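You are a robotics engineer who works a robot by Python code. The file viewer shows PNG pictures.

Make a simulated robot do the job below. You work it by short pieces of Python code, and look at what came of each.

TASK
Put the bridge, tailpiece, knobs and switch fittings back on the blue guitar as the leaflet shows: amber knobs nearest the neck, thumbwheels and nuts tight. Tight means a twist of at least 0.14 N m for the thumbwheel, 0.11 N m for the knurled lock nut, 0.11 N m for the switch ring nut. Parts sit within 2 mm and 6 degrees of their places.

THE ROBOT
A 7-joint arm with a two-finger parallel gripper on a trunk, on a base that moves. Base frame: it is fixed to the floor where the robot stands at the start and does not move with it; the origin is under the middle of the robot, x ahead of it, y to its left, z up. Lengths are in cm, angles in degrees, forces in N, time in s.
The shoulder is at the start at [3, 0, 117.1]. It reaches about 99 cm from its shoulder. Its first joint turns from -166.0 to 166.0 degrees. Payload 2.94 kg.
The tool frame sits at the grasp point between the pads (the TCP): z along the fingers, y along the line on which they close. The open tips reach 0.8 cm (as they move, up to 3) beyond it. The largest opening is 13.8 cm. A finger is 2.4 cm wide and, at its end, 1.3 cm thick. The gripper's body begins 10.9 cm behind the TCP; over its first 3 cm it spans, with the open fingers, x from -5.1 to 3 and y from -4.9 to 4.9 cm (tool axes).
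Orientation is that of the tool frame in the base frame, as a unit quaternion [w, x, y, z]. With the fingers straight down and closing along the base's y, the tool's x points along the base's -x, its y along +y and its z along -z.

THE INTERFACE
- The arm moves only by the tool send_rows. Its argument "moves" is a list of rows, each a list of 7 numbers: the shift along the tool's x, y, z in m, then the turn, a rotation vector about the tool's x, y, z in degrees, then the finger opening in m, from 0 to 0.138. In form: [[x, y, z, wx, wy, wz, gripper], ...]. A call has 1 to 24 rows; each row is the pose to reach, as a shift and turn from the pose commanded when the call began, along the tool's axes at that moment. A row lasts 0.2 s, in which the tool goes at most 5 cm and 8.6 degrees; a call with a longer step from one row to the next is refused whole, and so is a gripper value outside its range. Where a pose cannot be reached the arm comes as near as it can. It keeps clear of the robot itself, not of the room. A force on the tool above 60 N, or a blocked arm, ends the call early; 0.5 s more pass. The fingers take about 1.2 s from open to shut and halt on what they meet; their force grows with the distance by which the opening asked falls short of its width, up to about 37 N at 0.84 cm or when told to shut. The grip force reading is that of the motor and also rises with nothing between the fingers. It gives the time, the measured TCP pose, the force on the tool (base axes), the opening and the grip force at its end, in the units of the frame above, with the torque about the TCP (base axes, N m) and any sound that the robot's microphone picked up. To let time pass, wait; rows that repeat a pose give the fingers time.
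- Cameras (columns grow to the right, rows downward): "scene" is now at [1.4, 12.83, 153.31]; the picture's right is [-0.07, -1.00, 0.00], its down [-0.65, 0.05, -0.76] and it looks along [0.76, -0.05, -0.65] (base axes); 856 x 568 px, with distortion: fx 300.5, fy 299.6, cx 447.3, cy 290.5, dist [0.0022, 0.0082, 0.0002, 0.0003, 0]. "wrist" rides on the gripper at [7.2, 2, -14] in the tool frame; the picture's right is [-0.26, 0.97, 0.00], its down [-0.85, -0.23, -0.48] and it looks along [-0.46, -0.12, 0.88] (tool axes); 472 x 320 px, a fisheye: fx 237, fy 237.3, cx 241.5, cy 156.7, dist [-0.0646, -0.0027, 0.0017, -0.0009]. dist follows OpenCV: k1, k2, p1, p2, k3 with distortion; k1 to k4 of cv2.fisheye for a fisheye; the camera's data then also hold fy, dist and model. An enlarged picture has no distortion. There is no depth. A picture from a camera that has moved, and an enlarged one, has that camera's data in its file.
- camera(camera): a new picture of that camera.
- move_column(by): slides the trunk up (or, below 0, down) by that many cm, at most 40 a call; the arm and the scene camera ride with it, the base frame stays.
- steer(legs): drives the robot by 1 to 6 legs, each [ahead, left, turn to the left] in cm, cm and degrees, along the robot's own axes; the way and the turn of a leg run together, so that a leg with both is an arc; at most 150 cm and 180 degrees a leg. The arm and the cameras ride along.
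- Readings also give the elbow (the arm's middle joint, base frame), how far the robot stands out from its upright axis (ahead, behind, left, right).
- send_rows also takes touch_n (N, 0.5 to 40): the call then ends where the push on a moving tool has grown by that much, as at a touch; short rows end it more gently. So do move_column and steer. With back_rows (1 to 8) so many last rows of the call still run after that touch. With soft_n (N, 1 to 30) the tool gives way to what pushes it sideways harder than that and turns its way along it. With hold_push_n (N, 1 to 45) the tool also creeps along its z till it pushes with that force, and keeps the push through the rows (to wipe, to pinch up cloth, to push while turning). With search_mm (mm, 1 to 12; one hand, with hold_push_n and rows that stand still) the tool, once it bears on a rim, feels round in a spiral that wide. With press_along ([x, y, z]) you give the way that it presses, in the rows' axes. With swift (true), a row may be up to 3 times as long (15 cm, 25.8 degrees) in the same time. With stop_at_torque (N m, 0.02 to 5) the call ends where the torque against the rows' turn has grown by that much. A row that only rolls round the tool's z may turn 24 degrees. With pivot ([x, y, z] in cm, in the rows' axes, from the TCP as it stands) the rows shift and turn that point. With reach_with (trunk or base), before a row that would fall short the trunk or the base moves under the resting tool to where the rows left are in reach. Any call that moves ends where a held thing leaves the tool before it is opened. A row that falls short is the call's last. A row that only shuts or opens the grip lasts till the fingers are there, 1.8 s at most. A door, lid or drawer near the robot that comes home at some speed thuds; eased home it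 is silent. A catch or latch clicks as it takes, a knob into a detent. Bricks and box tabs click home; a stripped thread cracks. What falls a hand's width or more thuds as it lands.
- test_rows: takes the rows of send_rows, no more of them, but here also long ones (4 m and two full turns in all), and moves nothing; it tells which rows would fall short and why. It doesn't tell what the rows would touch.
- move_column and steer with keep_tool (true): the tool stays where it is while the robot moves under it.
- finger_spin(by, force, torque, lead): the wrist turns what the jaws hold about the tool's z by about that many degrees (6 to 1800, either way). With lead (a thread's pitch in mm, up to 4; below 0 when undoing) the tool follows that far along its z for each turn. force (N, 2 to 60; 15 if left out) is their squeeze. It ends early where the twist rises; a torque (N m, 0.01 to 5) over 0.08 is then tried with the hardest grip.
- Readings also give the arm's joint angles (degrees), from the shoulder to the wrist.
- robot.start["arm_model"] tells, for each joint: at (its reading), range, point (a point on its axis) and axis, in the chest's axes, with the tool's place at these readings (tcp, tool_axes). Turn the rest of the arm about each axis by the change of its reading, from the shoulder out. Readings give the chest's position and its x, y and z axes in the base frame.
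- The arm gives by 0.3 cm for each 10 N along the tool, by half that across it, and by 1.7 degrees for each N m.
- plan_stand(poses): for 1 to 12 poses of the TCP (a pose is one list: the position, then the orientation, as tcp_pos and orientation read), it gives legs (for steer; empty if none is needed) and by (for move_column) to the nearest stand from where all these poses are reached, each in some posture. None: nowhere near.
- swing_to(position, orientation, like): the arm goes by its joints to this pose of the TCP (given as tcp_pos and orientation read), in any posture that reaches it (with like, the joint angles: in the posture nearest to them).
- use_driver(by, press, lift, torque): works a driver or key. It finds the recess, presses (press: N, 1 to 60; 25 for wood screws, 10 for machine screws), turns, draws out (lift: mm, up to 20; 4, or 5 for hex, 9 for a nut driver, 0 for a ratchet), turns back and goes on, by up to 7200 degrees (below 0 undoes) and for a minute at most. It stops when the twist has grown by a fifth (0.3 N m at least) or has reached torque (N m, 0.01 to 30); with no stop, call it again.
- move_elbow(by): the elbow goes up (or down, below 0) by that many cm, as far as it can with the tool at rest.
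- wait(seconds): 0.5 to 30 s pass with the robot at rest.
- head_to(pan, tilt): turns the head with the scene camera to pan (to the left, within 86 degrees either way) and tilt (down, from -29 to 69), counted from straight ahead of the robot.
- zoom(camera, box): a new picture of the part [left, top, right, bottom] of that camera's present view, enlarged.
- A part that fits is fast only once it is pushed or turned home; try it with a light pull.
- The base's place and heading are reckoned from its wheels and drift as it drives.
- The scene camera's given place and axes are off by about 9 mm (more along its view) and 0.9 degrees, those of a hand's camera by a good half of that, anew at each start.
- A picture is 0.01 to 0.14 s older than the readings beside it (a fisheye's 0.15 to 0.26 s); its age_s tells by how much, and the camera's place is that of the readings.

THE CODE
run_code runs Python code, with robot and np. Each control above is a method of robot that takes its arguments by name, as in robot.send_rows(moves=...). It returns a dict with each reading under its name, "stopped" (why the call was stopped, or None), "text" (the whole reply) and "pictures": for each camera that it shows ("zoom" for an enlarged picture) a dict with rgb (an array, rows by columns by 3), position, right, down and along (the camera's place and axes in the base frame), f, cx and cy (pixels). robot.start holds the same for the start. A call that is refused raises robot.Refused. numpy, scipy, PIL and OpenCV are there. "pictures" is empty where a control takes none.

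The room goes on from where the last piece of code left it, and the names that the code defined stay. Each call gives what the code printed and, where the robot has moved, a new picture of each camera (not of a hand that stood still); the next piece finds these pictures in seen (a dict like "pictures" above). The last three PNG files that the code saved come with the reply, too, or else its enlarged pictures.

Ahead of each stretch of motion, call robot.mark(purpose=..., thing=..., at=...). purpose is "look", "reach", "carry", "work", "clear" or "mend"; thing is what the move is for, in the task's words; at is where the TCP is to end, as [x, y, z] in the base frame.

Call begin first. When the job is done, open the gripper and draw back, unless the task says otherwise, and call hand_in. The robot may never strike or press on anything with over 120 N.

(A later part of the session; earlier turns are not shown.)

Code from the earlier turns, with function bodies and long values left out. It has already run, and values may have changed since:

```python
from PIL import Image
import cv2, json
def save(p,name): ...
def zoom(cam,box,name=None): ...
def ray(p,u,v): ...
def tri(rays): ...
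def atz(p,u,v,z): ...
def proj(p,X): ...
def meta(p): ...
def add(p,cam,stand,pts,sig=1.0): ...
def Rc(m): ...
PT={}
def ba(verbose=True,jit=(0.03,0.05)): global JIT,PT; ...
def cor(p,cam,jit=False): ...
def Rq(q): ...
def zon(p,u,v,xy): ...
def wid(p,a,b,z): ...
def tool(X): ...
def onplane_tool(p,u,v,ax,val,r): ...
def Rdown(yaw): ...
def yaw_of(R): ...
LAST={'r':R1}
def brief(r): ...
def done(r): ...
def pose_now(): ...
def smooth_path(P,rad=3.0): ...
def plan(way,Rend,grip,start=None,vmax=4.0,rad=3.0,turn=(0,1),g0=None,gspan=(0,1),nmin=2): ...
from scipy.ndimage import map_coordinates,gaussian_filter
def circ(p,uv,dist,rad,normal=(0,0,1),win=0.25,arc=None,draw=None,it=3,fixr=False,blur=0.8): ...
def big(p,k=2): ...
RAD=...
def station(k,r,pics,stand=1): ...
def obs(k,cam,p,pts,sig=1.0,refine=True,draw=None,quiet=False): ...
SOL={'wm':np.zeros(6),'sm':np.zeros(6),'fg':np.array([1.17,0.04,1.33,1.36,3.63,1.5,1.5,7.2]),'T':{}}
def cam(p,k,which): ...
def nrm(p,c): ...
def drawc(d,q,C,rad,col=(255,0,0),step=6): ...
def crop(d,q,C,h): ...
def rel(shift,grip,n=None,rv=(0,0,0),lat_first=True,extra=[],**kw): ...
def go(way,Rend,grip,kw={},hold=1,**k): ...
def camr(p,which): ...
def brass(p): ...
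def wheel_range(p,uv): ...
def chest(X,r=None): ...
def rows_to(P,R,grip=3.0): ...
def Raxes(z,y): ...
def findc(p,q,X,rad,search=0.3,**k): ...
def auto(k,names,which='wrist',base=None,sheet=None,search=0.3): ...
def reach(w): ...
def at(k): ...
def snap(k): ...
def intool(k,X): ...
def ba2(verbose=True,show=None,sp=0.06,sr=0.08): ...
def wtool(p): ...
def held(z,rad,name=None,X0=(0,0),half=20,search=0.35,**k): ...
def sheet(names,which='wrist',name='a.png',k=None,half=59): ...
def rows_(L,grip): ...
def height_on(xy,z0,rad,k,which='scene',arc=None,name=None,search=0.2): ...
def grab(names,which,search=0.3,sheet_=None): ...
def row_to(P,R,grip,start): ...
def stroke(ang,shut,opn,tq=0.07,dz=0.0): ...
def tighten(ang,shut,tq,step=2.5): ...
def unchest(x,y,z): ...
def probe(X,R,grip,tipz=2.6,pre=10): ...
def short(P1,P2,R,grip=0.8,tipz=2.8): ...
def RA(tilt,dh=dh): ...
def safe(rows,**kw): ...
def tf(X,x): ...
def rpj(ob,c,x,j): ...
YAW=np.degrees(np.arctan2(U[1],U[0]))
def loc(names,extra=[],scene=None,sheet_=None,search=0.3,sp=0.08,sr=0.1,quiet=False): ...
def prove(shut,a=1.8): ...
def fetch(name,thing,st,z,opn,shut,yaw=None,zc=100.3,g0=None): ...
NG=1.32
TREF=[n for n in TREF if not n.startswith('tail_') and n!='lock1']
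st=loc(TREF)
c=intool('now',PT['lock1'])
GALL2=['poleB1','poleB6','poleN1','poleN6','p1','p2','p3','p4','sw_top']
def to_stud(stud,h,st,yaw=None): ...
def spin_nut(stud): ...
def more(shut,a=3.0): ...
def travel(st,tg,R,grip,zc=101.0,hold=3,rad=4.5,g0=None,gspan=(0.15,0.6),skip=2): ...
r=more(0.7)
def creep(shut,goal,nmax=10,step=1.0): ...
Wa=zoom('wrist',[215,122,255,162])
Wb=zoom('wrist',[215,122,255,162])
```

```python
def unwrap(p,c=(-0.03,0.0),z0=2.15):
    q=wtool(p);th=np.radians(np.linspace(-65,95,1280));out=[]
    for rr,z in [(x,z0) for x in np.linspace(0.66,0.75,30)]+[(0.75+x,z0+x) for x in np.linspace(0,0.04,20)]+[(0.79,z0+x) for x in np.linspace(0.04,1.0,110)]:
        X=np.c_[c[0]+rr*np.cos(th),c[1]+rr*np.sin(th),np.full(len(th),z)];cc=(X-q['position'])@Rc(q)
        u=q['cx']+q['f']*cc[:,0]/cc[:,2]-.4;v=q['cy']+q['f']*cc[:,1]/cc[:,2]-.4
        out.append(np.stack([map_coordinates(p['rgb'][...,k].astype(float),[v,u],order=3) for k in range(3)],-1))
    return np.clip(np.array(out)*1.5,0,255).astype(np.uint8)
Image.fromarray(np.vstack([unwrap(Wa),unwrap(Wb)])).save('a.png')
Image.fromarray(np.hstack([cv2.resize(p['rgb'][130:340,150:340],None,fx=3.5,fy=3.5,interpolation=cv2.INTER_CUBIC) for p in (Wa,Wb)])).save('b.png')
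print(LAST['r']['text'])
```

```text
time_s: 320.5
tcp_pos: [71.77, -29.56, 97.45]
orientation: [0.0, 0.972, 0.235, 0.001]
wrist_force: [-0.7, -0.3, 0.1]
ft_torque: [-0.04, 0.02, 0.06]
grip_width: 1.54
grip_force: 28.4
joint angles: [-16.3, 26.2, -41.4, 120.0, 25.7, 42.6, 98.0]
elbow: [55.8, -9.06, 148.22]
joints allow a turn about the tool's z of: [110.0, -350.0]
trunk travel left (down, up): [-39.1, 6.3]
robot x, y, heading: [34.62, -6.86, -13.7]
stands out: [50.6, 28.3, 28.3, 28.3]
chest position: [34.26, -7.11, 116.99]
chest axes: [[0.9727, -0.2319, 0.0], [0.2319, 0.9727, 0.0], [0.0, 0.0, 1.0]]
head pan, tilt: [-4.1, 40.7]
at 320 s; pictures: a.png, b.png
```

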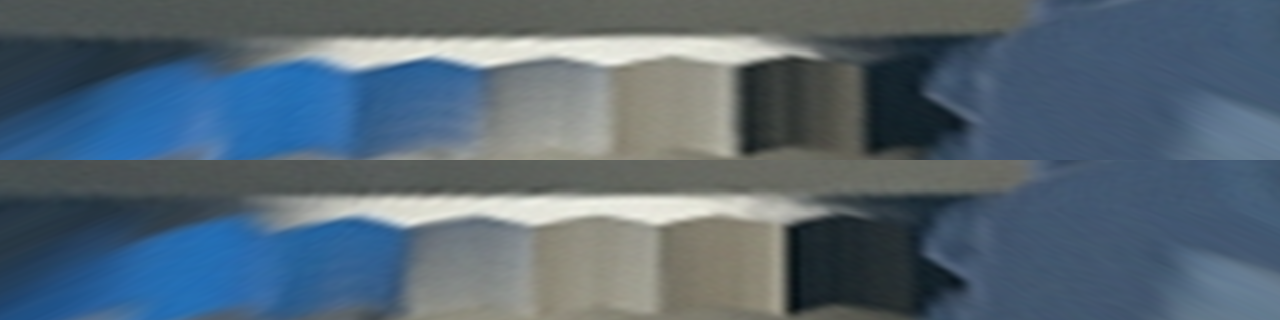

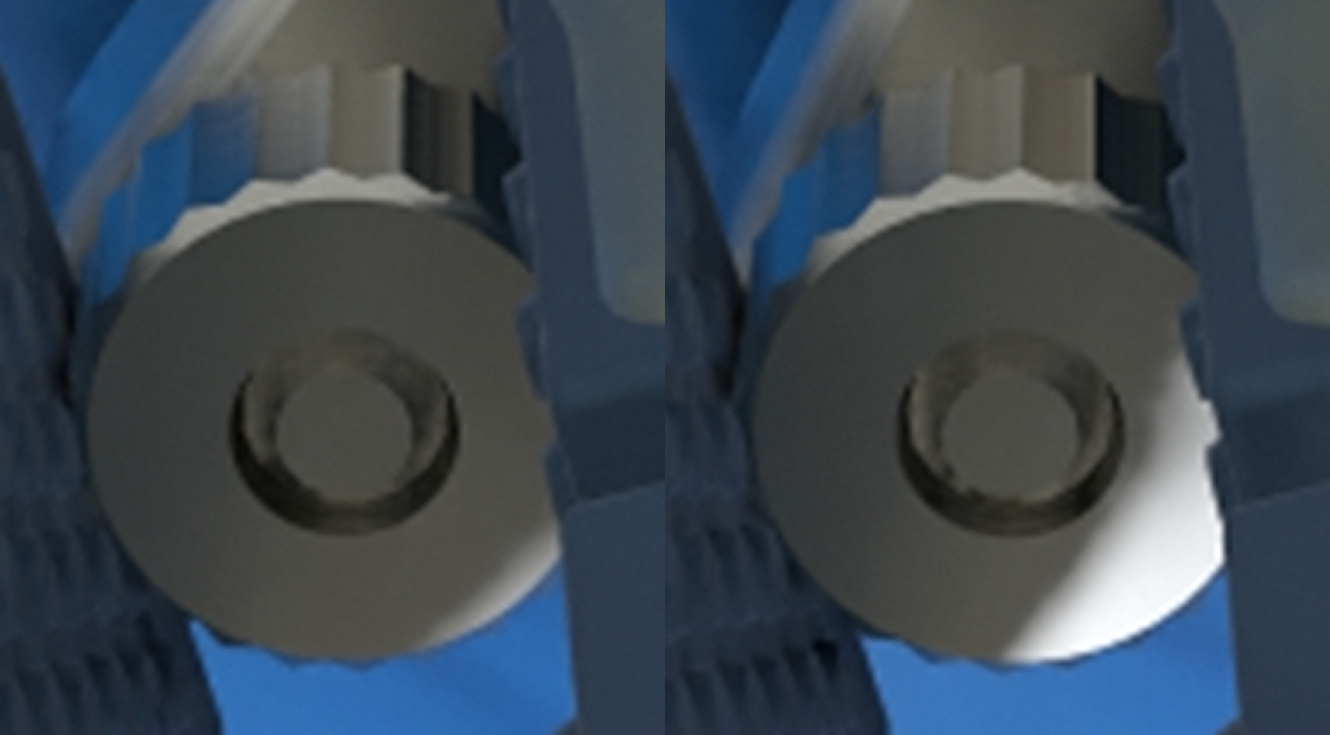

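```python
r=done(robot.send_rows(moves=rows_([(0,0,0)],1.9)))
r=done(robot.send_rows(moves=rows_([(0,0,0)]*2,0.0)))
Wa=zoom('wrist',[215,122,255,162])
r=tighten(24,0.0,0.17,step=2.0)
Wb=zoom('wrist',[215,122,255,162]);Image.fromarray(np.vstack([unwrap(Wa),unwrap(Wb)])).save('a.png')
```

```text
t 321.0 tcp [71.77, -29.56, 97.44] yaw -152.8 z-axis [ 0.002  0.    -1.   ] F [-0.5, -0.4, -0.6] Tq [0.0, 0.0, -0.02] w 1.97 gf 0.0 | stopped: None
  joints [-16.3, 26.2, -41.4, 120.0, 25.7, 42.6, 98.0] chest [34.26, -7.11, 116.99]
  > mean force: [0.29, 0.15, 0.17]
  > joints allow a turn about the tool's z of: [110.0, -350.0]
t 322.0 tcp [71.77, -29.56, 97.44] yaw -152.9 z-axis [ 0.002  0.    -1.   ] F [-0.4, 0.4, 0.7] Tq [-0.02, -0.03, 0.01] w 1.57 gf 36.8 | stopped: None
  joints [-16.3, 26.2, -41.4, 120.1, 25.7, 42.5, 98.0] chest [34.26, -7.11, 116.99]
  > mean force: [0.0, -0.14, -0.13]
  > joints allow a turn about the tool's z of: [110.0, -350.0]
t 324.4 tcp [71.78, -29.56, 97.43] yaw -165.9 z-axis [ 0.004  0.    -1.   ] F [0.6, 0.9, -0.3] Tq [0.07, -0.04, -0.08] w 1.46 gf 37.2 | stopped: stopped in row 8: the torque grew by the amount asked; the commanded pose is now the measured one
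  joints [-18.6, 27.2, -44.3, 120.1, 27.9, 43.2, 108.9] chest [34.26, -7.11, 116.99]
  > joints allow a turn about the tool's z of: [90.0, -360.0]
  > stopped in row 8: the torque grew by the amount asked; the commanded pose is now the measured one
at 324 s; pictures: scene, wrist, a.png
```

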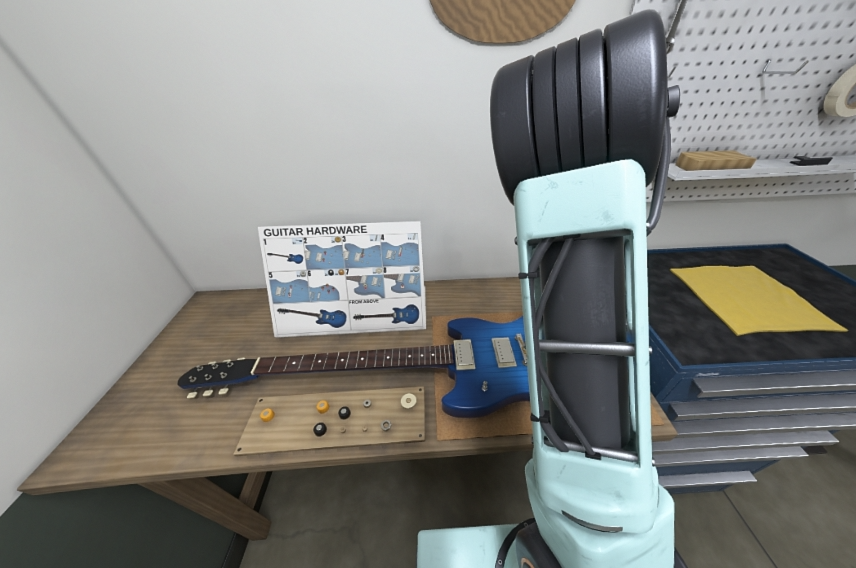

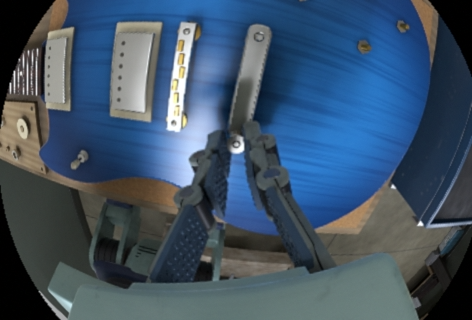

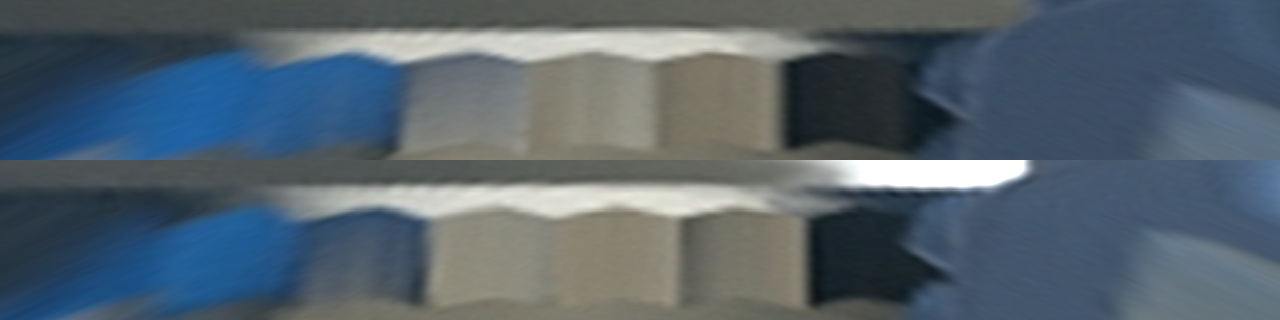

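```python
Wa=Wb
r=prove(0.0,4.0)
Wb=zoom('wrist',[215,122,255,162]);Image.fromarray(np.vstack([unwrap(Wa),unwrap(Wb)])).save('a.png')
```

```text
t 325.2 tcp [71.79, -29.56, 97.43] yaw -169.3 z-axis [ 0.002  0.    -1.   ] F [0.0, -0.7, 0.5] Tq [0.05, -0.05, 0.1] w 1.46 gf 36.8 | stopped: None
  joints [-19.3, 27.5, -45.1, 120.1, 28.6, 43.3, 111.9] chest [34.26, -7.12, 116.99]
  > mean force: [-0.08, -0.33, -0.37]
  > joints allow a turn about the tool's z of: [90.0, -360.0]
at 325 s; pictures: scene, wrist, a.png
```

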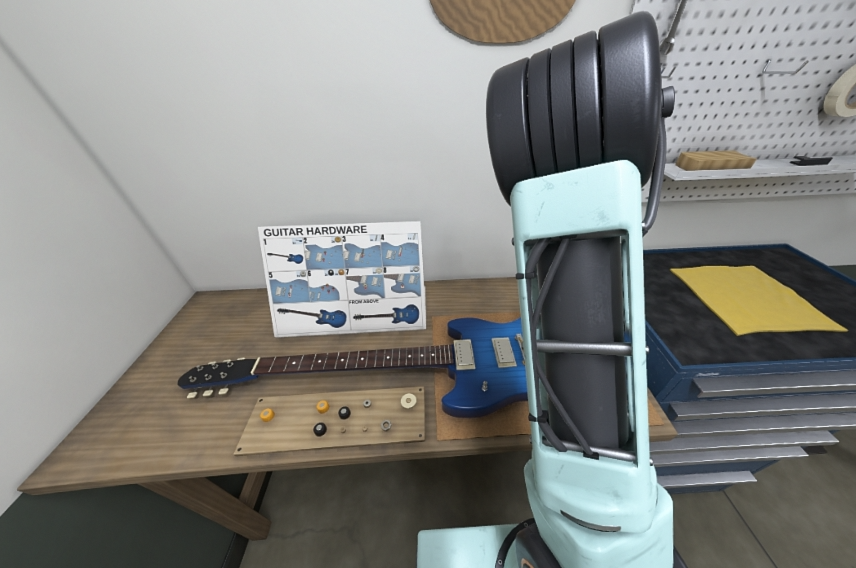

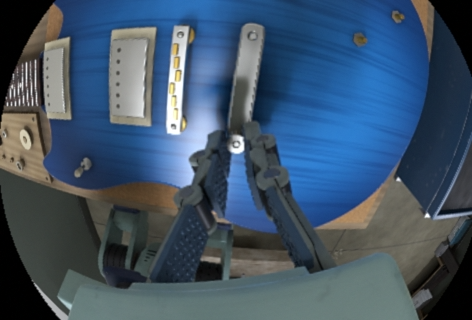

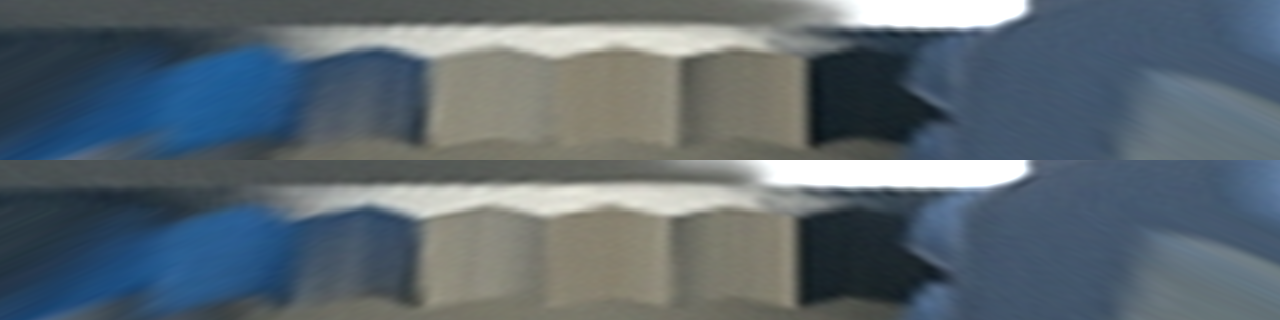

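```python
robot.mark(purpose='clear',thing='knurled lock nut',at=r['tcp_pos'])
r=done(robot.send_rows(moves=rows_([(0,0,0)],2.6)))
st=loc(GALL2)
r=fetch('lock2','knurled lock nut',st,92.0,2.6,NG,yaw=-40,zc=101)
TREF=[n for n in TREF if n!='lock2']
st=loc(TREF);c=intool('now',PT['lock2']);print(c)
h=held(c[2],.335,'a.png')
```

```text
t 325.8 tcp [71.78, -29.55, 97.43] yaw -169.4 z-axis [ 0.002  0.    -1.   ] F [-0.3, 0.0, 0.5] Tq [0.03, -0.03, 0.01] w 2.59 gf 0.1 | stopped: None
  joints [-19.3, 27.5, -45.2, 120.1, 28.6, 43.3, 112.0] chest [34.26, -7.11, 116.99]
  > mean force: [-0.08, 0.11, -0.15]
  > joints allow a turn about the tool's z of: [90.0, -360.0]
poleB1(0.195,0.13) poleB6(0.196,0.22) poleN1(0.197,0.14) poleN6(0.197,0.11) p3(0.202,0.26) p4(0.201,0.14) sw_top(0.199,0.11)
loc [ 71.638 -29.433  97.31 ] d [-0.202  0.005 -0.013 -0.005  0.061  0.067] yaw -169.44 z [ 0.002 -0.    -1.   ] n 7 res 0.9
t 330.9 tcp [75.82, 12.85, 92.21] yaw -40.2 z-axis [-0.002  0.001 -1.   ] F [-0.5, 1.0, 0.2] Tq [-0.04, 0.01, 0.03] w 2.59 gf 0.0 | stopped: None
  joints [-49.4, 31.0, -9.3, 115.2, 8.5, 34.4, 61.2] chest [34.25, -7.11, 117.02]
  > joints allow a turn about the tool's z of: [160.0, -290.0]
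t 331.2 tcp [75.83, 12.84, 92.2] yaw -40.2 z-axis [-0.002  0.001 -1.   ] F [0.4, 0.4, -1.6] Tq [0.02, 0.03, -0.01] w 2.59 gf 0.0 | stopped: None
  joints [-49.4, 31.0, -9.3, 115.2, 8.5, 34.4, 61.2] chest [34.25, -7.11, 117.02]
  > mean force: [0.05, 0.28, 0.11]
  > joints allow a turn about the tool's z of: [160.0, -290.0]
t 332.4 tcp [75.83, 12.84, 92.19] yaw -40.2 z-axis [-0.002  0.001 -1.   ] F [-0.2, 0.0, 0.1] Tq [0.03, -0.02, -0.02] w 1.55 gf 7.9 | stopped: None
  joints [-49.4, 31.0, -9.3, 115.2, 8.5, 34.4, 61.2] chest [34.26, -7.11, 117.02]
  > mean force: [-0.08, 0.27, 0.02]
  > joints allow a turn about the tool's z of: [160.0, -290.0]
scrNR(0.354,0.19) NO:scrFR(0.342,0.84) scrFL(0.355,0.04) ring(0.625,0.12) plate(0.623,0.11) black1(0.537,0.31) amber1(0.539,0.28)
loc [75.719 12.9   92.077] d [-0.083  0.015  0.031 -0.05   0.033 -0.035] yaw -40.37 z [-0.001  0.    -1.   ] n 6 res 0.5
[0.113 0.023 2.242]
held [ 0.107 -0.001  2.242] r 0.333 e 0.12
at 332 s; pictures: scene, wrist, a.png
```

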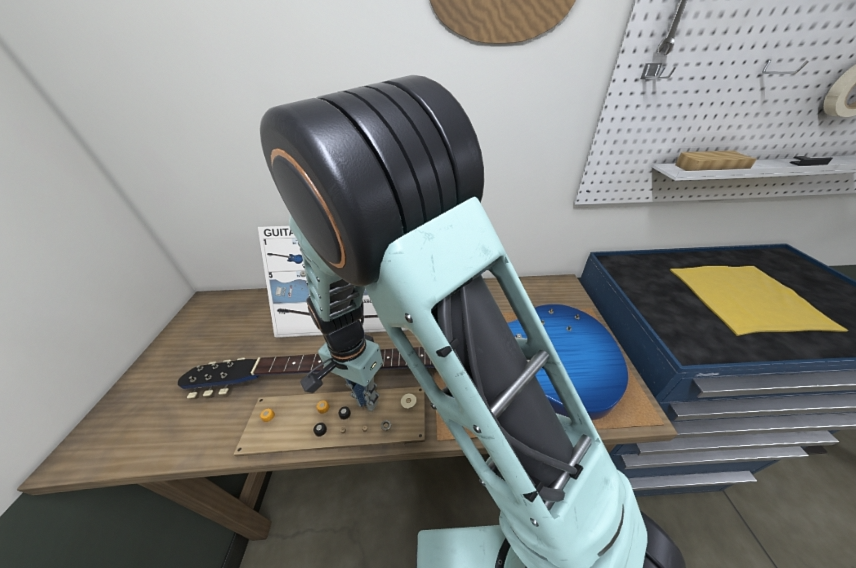

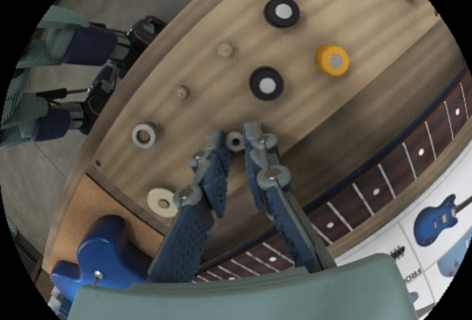

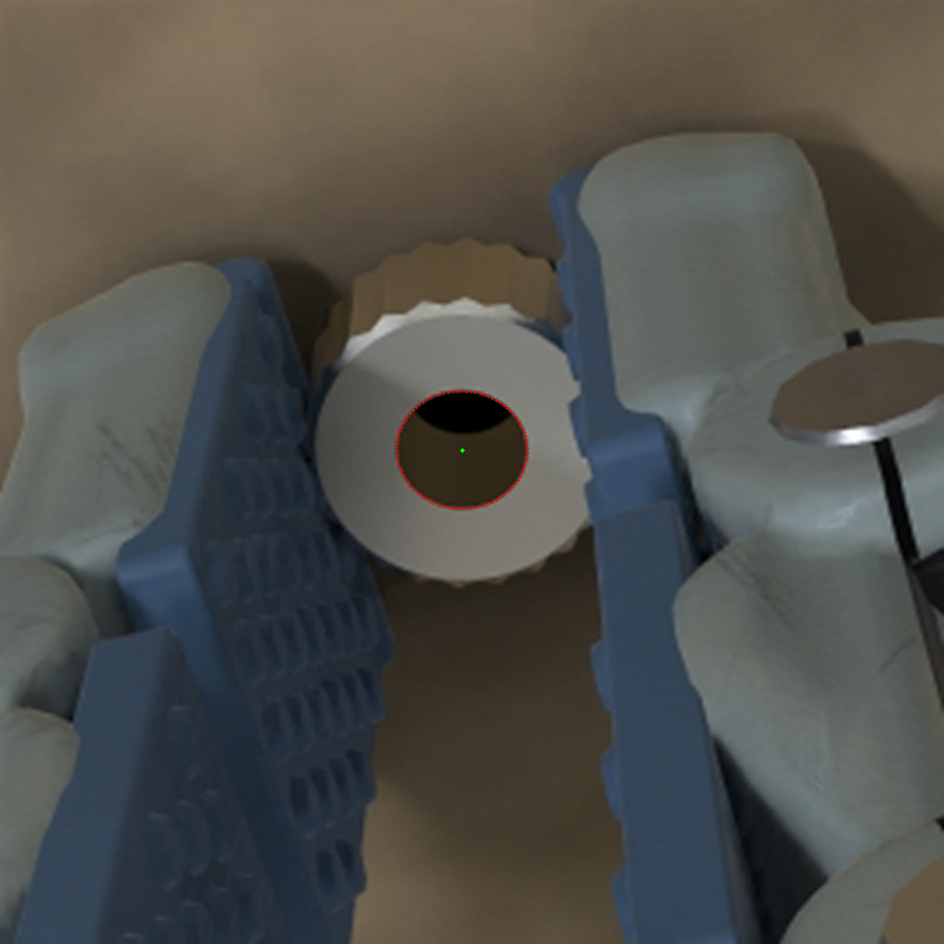

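```python
r=to_stud('tf_top',h,st,yaw=25)
S23=zoom('scene',[510,312,570,352],'c.png')
```

```text
t 336.5 tcp [79.98, -31.14, 98.83] yaw 25.2 z-axis [-0.002 -0.    -1.   ] F [0.4, -0.6, 0.4] Tq [-0.01, -0.01, -0.03] w 1.55 gf 7.4 | stopped: None
  joints [7.2, 29.3, -10.4, 102.9, 6.9, 48.5, -59.5] chest [34.26, -7.11, 117.0]
  > mean force: [0.18, -0.24, -0.28]
  > joints allow a turn about the tool's z of: [270.0, -160.0]
poleB1(0.196,0.11) poleB6(0.197,0.11) poleN1(0.198,0.17) poleN6(0.198,0.17) NO:p1(0.192,1.06) p2(0.203,0.20) p3(0.203,0.12) p4(0.202,0.21) sw_top(0.201,0.07)
scrNR(0.360,0.11) scrFL(0.357,0.17) poleN1(0.197,0.17) poleN6(0.197,0.10)
loc [ 79.865 -31.152  98.864] d [-0.079 -0.014  0.004  0.077 -0.011 -0.084] yaw 25.04 z [-0.001  0.002 -1.   ] n 8 res 0.8
held [ 0.108 -0.001  2.242] r 0.335 e 0.14
[0.266 0.027 3.704] [0.158 0.029 1.462]
t 339.6 tcp [79.9, -31.26, 97.94] yaw 25.2 z-axis [-0.002 -0.    -1.   ] F [1.2, -0.5, -0.3] Tq [-0.01, -0.03, -0.02] w 1.55 gf 7.2 | stopped: stopped in row 13: the force on the tool changed by as much as was asked; the commanded pose now lies on the row's line, as far along as the tool got
  joints [7.5, 30.1, -10.1, 103.6, 7.1, 47.0, -59.8] chest [34.26, -7.11, 116.99]
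  > joints allow a turn about the tool's z of: [270.0, -160.0]
  > stopped in row 13: the force on the tool changed by as much as was asked; the commanded pose now lies on the row's line, as far along as the tool got
poleB1(0.197,0.11) poleB6(0.197,0.20) poleN1(0.200,0.17) poleN6(0.199,0.25) p1(0.219,0.52) p2(0.202,0.12) p3(0.203,0.23) p4(0.202,0.21) sw_top(0.203,0.07)
scrNR(0.360,0.10) scrFL(0.357,0.15) poleN1(0.197,0.17) poleN6(0.198,0.09)
loc [ 79.69  -31.194  97.852] d [-0.158  0.061 -0.078  0.061 -0.009 -0.082] yaw 25.02 z [-0.001  0.002 -1.   ] n 9 res 1.6
stud in tool [ 0.09  -0.007  2.691] nut bottom above tailpiece 0.4351035075017222
held [0.107 0.002 2.242] r 0.333 e 0.13
at 340 s; pictures: scene, wrist, a.png, c.png
```

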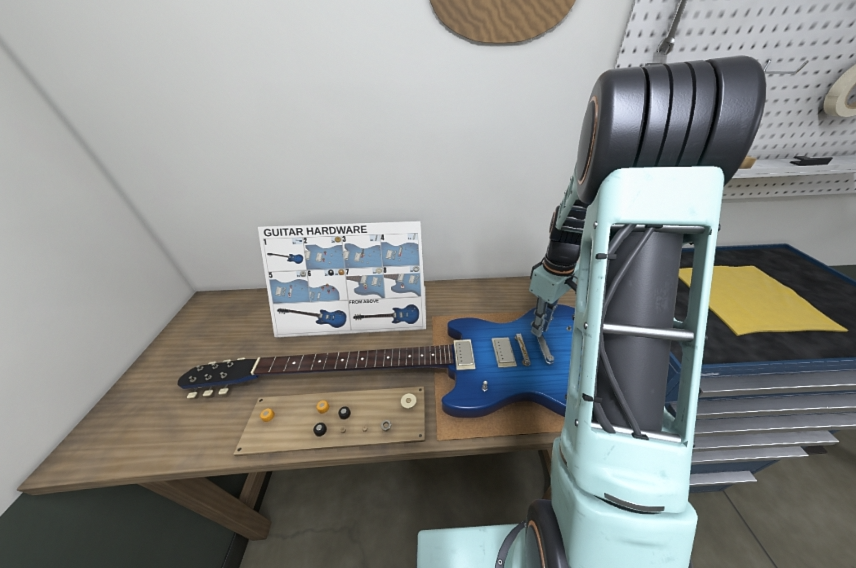

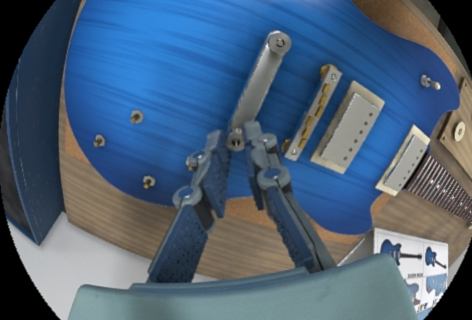

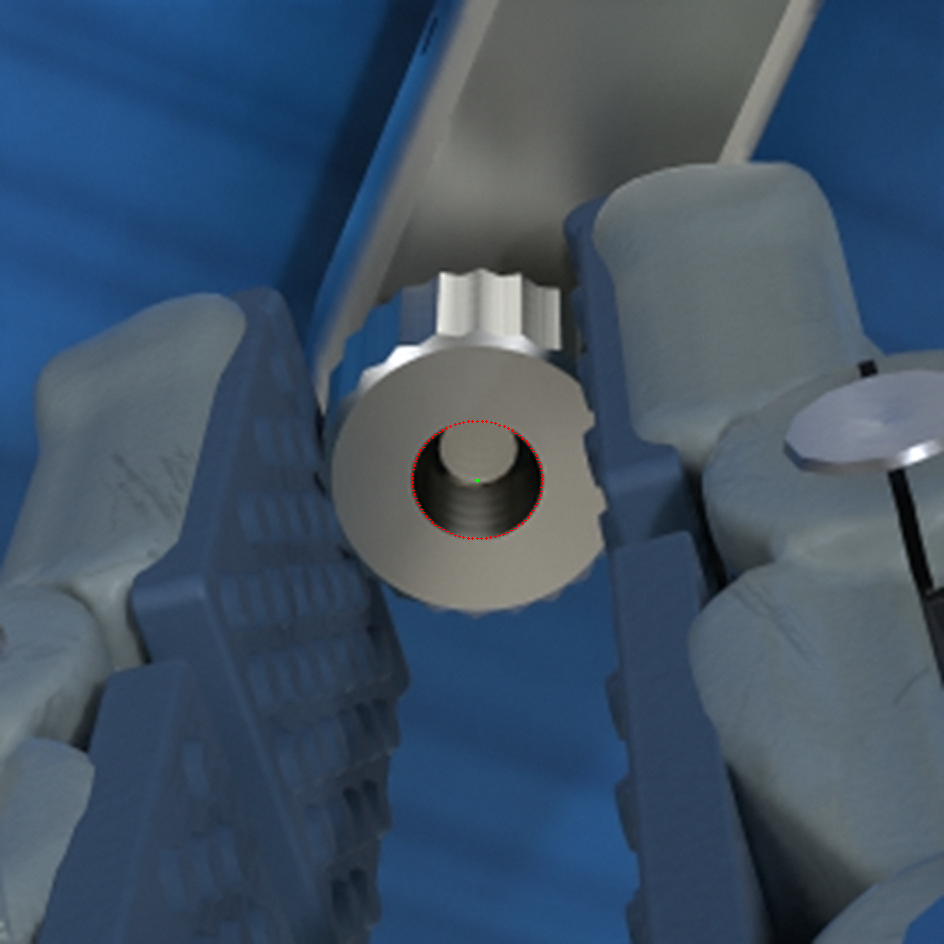

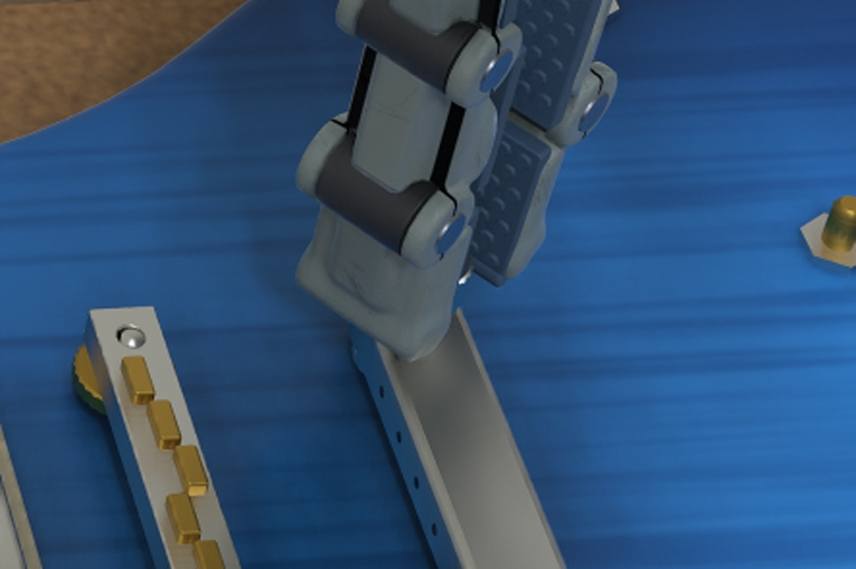

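```python
stud='tf_top';c=intool('now',PT[stud]);robot.mark(purpose='work',thing='knurled lock nut',at=[round(PT[stud][0],1),round(PT[stud][1],1),97.5])
r=done(robot.send_rows(moves=rows_([(0,0,0),(c[0],c[1],-0.08)],2.2)))
r=done(robot.finger_spin(by=1700,force=10,torque=0.07,lead=1.0))
loc(GALL2);print(intool('now',PT[stud]))
zt=height_on(PT[stud],95.2,.75,'now','wrist',name='b.png')
assert r['stopped'] and abs(zt-95.175)<0.06
Wa=zoom('wrist',[215,122,255,162])
r=tighten(40,0.0,0.18,step=2.0)
Wb=zoom('wrist',[215,122,255,162])
r=prove(0.0,2.5)
Wc=zoom('wrist',[215,122,255,162]);z0=intool('now',PT[stud])[2];Image.fromarray(np.vstack([unwrap(w,z0=z0) for w in (Wa,Wb,Wc)])).save('a.png')
```

```text
t 340.5 tcp [79.73, -31.27, 97.89] yaw 25.2 z-axis [-0.002 -0.    -1.   ] F [0.4, -0.5, 0.6] Tq [-0.03, 0.02, -0.02] w 2.2 gf 0.0 | stopped: None
  joints [7.5, 29.9, -10.2, 103.8, 7.0, 47.0, -59.8] chest [34.24, -7.11, 117.0]
  > joints allow a turn about the tool's z of: [270.0, -160.0]
t 394.8 tcp [79.97, -31.3, 97.44] yaw -104.2 z-axis [-0.016  0.005 -1.   ] F [0.1, 0.1, -0.1] Tq [-0.03, -0.02, -0.01] w 2.3 gf 0.1 | stopped: the twist at the wrist rose to the torque asked for
  joints [-3.0, 32.8, -23.9, 102.9, 16.6, 48.8, 62.1] chest [34.26, -7.11, 117.0]
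  > mean force: [-0.41, 0.21, -0.06]
  > fingers rolled: 1447.0
  > strokes: 10
  > stopped: the twist at the wrist rose to the torque asked for
NO:poleB1(0.163,0.30) poleB6(0.196,0.26) p1(0.213,0.51) p2(0.216,0.48) NO:p3(0.161,0.66) p4(0.196,0.19) sw_top(0.204,0.05)
loc [ 79.635 -31.25   97.393] d [-0.311 -0.077 -0.001 -0.016 -0.008 -0.014] yaw -104.34 z [-0.016  0.005 -1.   ] n 5 res 0.8
[0.007 0.007 2.232]
wrist top z (np.float64(95.186), np.float64(0.009)) r 0.749 e 0.14
t 398.5 tcp [79.97, -31.3, 97.42] yaw -114.2 z-axis [-0.019  0.004 -1.   ] F [1.2, 0.7, 0.2] Tq [0.02, 0.04, -0.03] w 1.56 gf 36.8 | stopped: stopped in row 7: the torque grew by the amount asked; the commanded pose is now the measured one
  joints [-4.9, 33.3, -26.3, 102.7, 18.2, 49.3, 70.9] chest [34.26, -7.11, 117.0]
  > joints allow a turn about the tool's z of: [130.0, -300.0]
  > stopped in row 7: the torque grew by the amount asked; the commanded pose is now the measured one
t 399.3 tcp [79.97, -31.3, 97.42] yaw -116.1 z-axis [-0.018  0.006 -1.   ] F [-0.4, 0.0, 0.1] Tq [-0.02, -0.01, 0.18] w 1.56 gf 37.0 | stopped: None
  joints [-5.1, 33.4, -26.6, 102.7, 18.6, 49.4, 72.4] chest [34.26, -7.12, 117.0]
  > mean force: [-0.53, 0.17, 0.37]
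  > joints allow a turn about the tool's z of: [130.0, -310.0]
at 399 s; pictures: scene, wrist, b.png, a.png
```

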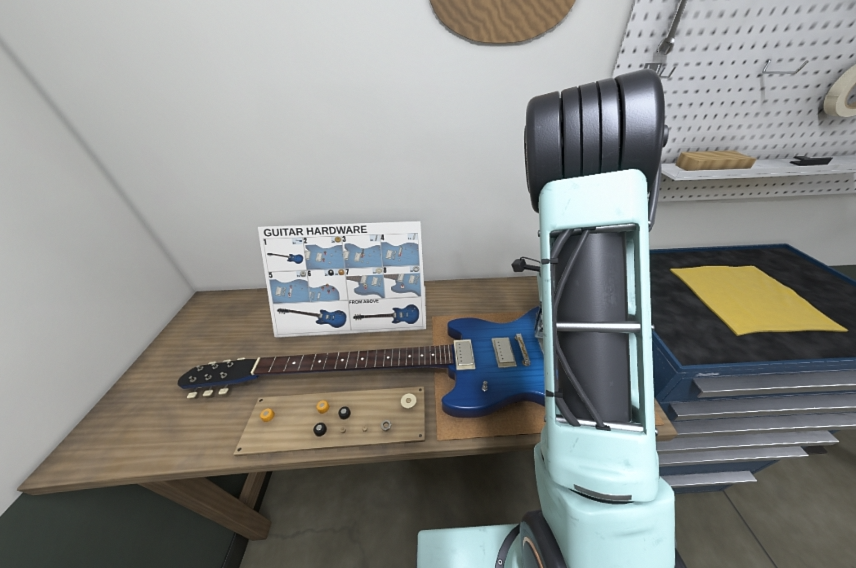

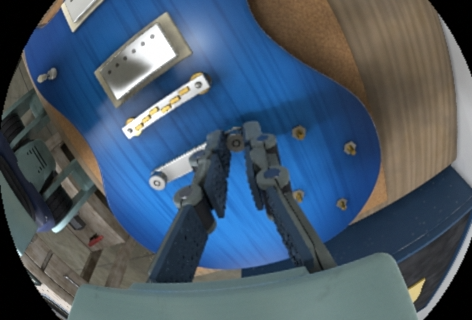

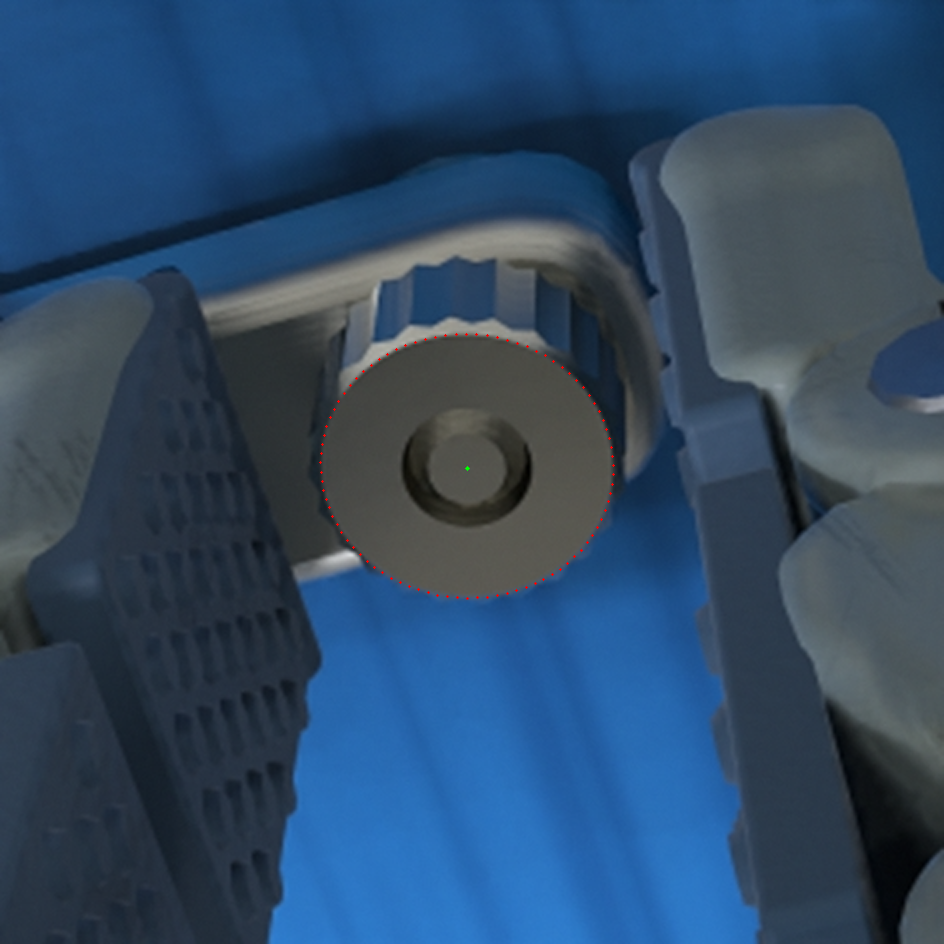

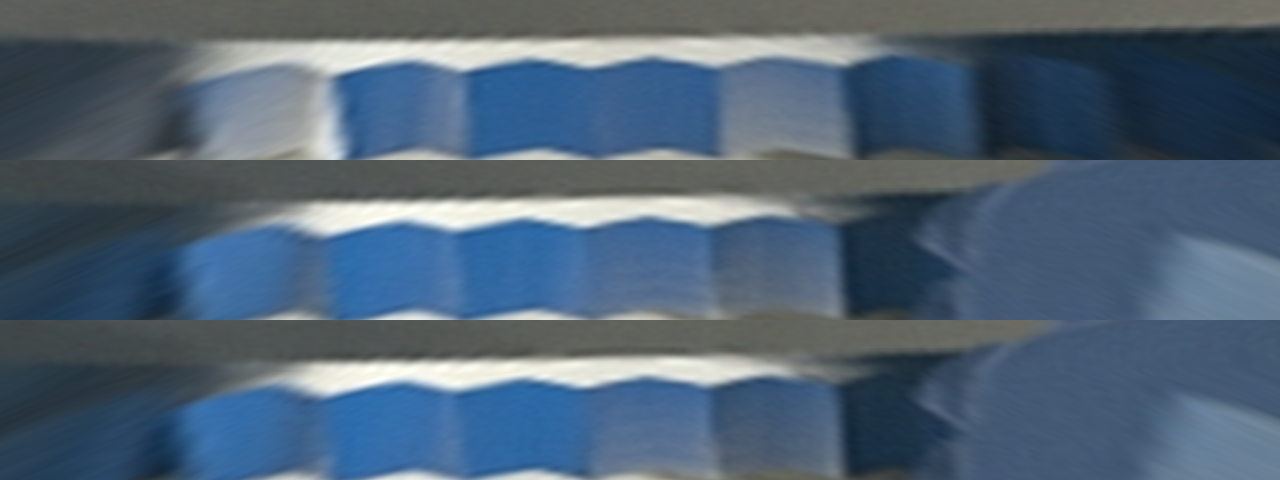

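```python
robot.mark(purpose='clear',thing='knurled lock nut',at=r['tcp_pos'])
r=done(robot.send_rows(moves=rows_([(0,0,0)],2.6)))
st=loc(GALL2)
KG=2.15
r=fetch('amber1','amber knob',st,92.15,3.7,KG,zc=101,g0=2.6)
TREF=[n for n in TREF if n!='amber1']
st=loc(TREF);c=intool('now',PT['amber1']);print(c)
h=held(c[2],.55,'a.png',half=26)
```

```text
t 399.9 tcp [79.98, -31.3, 97.42] yaw -116.6 z-axis [-0.019  0.005 -1.   ] F [-0.1, 0.1, 0.0] Tq [-0.02, 0.02, 0.0] w 2.65 gf 0.1 | stopped: None
  joints [-5.2, 33.5, -26.8, 102.7, 18.7, 49.5, 72.9] chest [34.26, -7.11, 117.0]
  > mean force: [-0.11, -0.01, -0.13]
  > joints allow a turn about the tool's z of: [130.0, -310.0]
NO:poleB1(0.164,0.20) poleB6(0.196,0.13) p1(0.211,0.48) p2(0.207,0.47) p3(0.176,0.57) p4(0.199,0.17) sw_top(0.201,0.11)
  drop p3 12.0
loc [ 79.644 -31.266  97.379] d [-0.237 -0.012 -0.031  0.062  0.026  0.064] yaw -116.62 z [-0.02   0.007 -1.   ] n 5 res 0.9
t 404.4 tcp [77.87, 22.39, 92.09] yaw -12.3 z-axis [ 0.     0.002 -1.   ] F [0.8, -0.8, -0.5] Tq [0.01, 0.0, -0.03] w 3.47 gf 0.0 | stopped: None
  joints [-46.8, 38.2, 4.3, 100.6, -4.0, 41.4, 52.2] chest [34.26, -7.11, 117.0]
  > mean force: [-0.1, 0.3, 0.1]
  > joints allow a turn about the tool's z of: [170.0, -270.0]
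t 405.6 tcp [77.86, 22.38, 92.09] yaw -12.3 z-axis [ 0.     0.002 -1.   ] F [0.3, -0.2, -1.7] Tq [-0.01, -0.02, -0.04] w 2.31 gf 4.5 | stopped: None
  joints [-46.8, 38.2, 4.3, 100.6, -4.0, 41.4, 52.2] chest [34.26, -7.11, 117.0]
  > mean force: [-0.02, -0.16, 0.02]
  > joints allow a turn about the tool's z of: [170.0, -270.0]
scrNR(0.361,0.19) scrFR(0.361,0.32) scrFL(0.357,0.21) ring(0.634,0.10) plate(0.632,0.09) black1(0.545,0.25) black2(0.531,0.16) amber2(0.547,0.25)
loc [77.744 22.367 92.034] d [-0.14  -0.028 -0.032 -0.092 -0.026 -0.121] yaw -12.55 z [-0.    -0.001 -1.   ] n 8 res 1.4
[0.061 0.076 1.733]
held [ 0.058 -0.     1.733] r 0.529 e 0.14
at 406 s; pictures: scene, wrist, a.png
```

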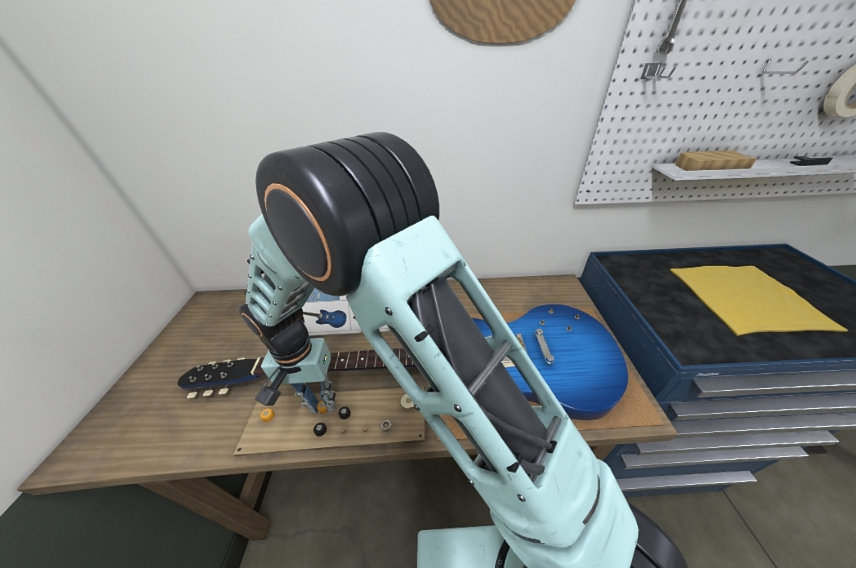

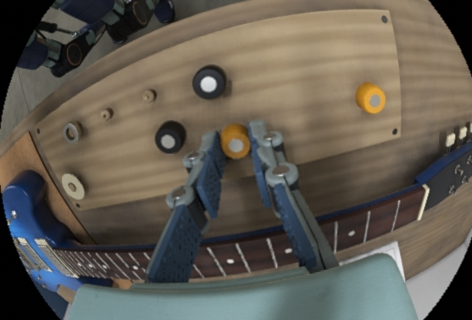

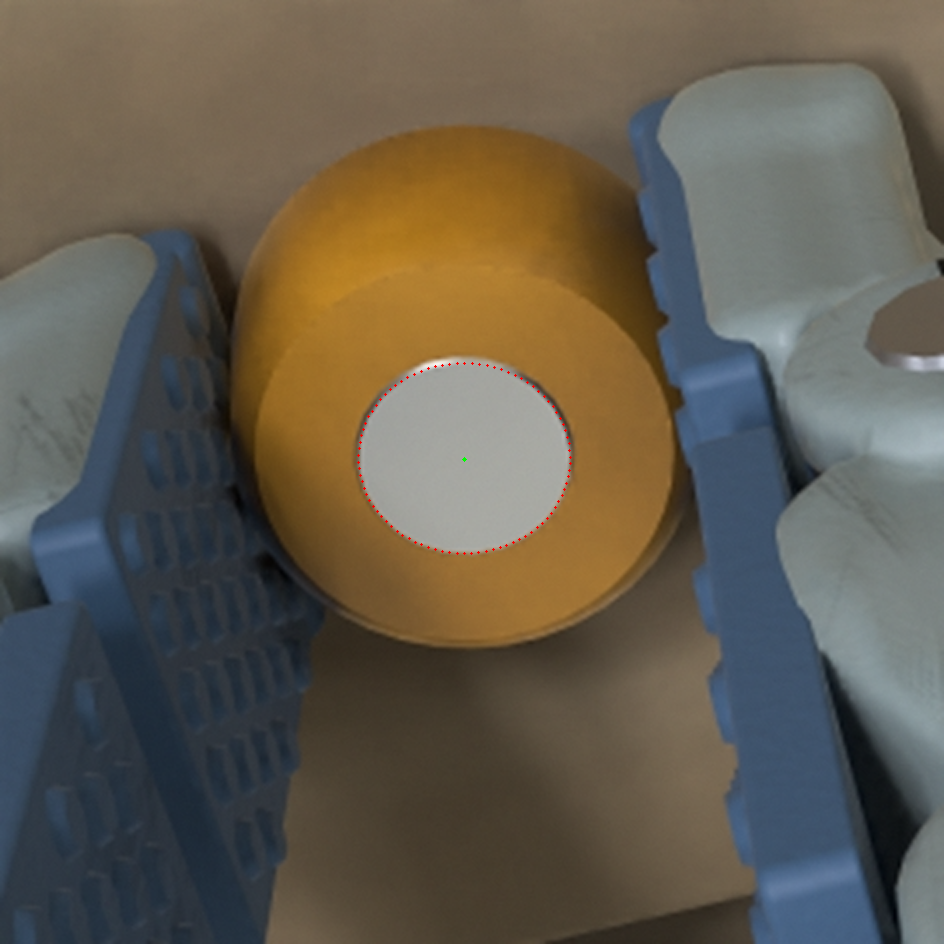

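```python
PT['brG_f']=np.array([*PT['bf_fl'][:2],94.2])
RAD.update(nutN=.75,nutF=.75);PT['nutN']=np.array([*PT['tn_top'][:2],95.177]);PT['nutF']=np.array([*PT['tf_top'][:2],95.177])
GK=['poleB1','poleB6','poleN1','poleN6','p1','p2','p3','p4','sw_top','nutN','nutF']
KH=1.38
def to_pot(pot,thing,h,st,yaw=None):
    GK.remove(pot)
    RT=Rdown(YAW if yaw is None else yaw);tg=PT[pot]+[0,0,0.6+KH]-RT.apply(h)
    robot.mark(purpose='carry',thing=thing,at=[round(tg[0],1),round(tg[1],1),96.1])
    r=travel(st,tg,RT,KG,zc=101.0);assert not r['stopped']
    loc(GK,sheet_='b.png')
    h2=held(h[2],.535,None,X0=h[:2]);c=intool('now',PT[pot]);d=c-h2;print(c,d)
    assert np.abs(d[:2]).max()<0.45 and np.abs(h2-h).max()<0.06 and SOL['T']['now']['n']>=3
    gap=d[2]-KH
    L=[(d[0],d[1],z) for z in np.r_[max(0,gap-0.35),max(0,gap-0.2),np.arange(gap-0.1,gap+1.0,0.08)]]
    r=safe(rows_(L,KG),touch_n=2.0)
    loc(GK);h3=held(h[2],.535,'a.png',X0=h[:2],half=26);print('shaft in tool',intool('now',PT[pot]),'knob bottom z',at('now')[0][2]-h[2]-KH)
    return r
r=to_pot('p1','amber knob',h,st)
S24=zoom('scene',[520,302,580,342],'c.png')
```

```text
t 410.4 tcp [83.74, -34.89, 97.72] yaw -12.3 z-axis [ 0.     0.002 -1.   ] F [0.0, 0.7, 0.0] Tq [0.0, 0.02, -0.02] w 2.31 gf 4.5 | stopped: None
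  joints [13.0, 36.7, -5.3, 91.9, 4.0, 51.6, -20.8] chest [34.25, -7.11, 117.0]
  > joints allow a turn about the tool's z of: [230.0, -190.0]
t 410.7 tcp [83.74, -34.88, 97.72] yaw -12.3 z-axis [ 0.     0.002 -1.   ] F [-0.2, -0.2, 0.5] Tq [0.05, 0.0, -0.03] w 2.31 gf 3.9 | stopped: None
  joints [13.0, 36.7, -5.3, 91.9, 4.0, 51.6, -20.7] chest [34.26, -7.11, 117.0]
  > mean force: [-0.13, -0.44, 0.06]
  > joints allow a turn about the tool's z of: [230.0, -190.0]
poleB6(0.197,0.22) poleN6(0.195,0.03) NO:p2(0.184,0.74) p3(0.202,0.14) p4(0.202,0.22) NO:nutF(0.783,0.87)
loc [ 83.53  -34.784  97.627] d [-0.154  0.052 -0.035 -0.025 -0.001 -0.088] yaw -12.50 z [-0.     0.001 -1.   ] n 4 res 0.6
held [ 0.058 -0.001  1.733] r 0.530 e 0.14
[-0.09   0.008  3.778] [-0.148  0.009  2.045]
t 414.8 tcp [83.86, -34.79, 96.19] yaw -12.3 z-axis [ 0.     0.002 -1.   ] F [0.9, 0.5, 0.7] Tq [0.0, 0.01, -0.01] w 2.31 gf 4.2 | stopped: stopped in row 16: the force on the tool changed by as much as was asked; the commanded pose now lies on the row's line, as far along as the tool got
  joints [13.0, 38.2, -5.2, 92.0, 4.1, 50.0, -20.7] chest [34.25, -7.11, 117.0]
  > joints allow a turn about the tool's z of: [230.0, -190.0]
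  > stopped in row 16: the force on the tool changed by as much as was asked; the commanded pose now lies on the row's line, as far along as the tool got
poleB6(0.197,0.24) poleN6(0.197,0.04) NO:p2(0.202,1.06) p3(0.202,0.26) p4(0.200,0.22) NO:nutF(0.785,1.39)
loc [ 83.69  -34.774  96.152] d [-0.131 -0.028 -0.026 -0.034 -0.001 -0.093] yaw -12.50 z [ 0.     0.001 -1.   ] n 4 res 0.6
held [ 0.057 -0.002  1.733] r 0.530 e 0.17
shaft in tool [ 0.066 -0.035  2.303] knob bottom z 93.03957327046301
at 415 s; pictures: scene, wrist, b.png, a.png, c.png
```

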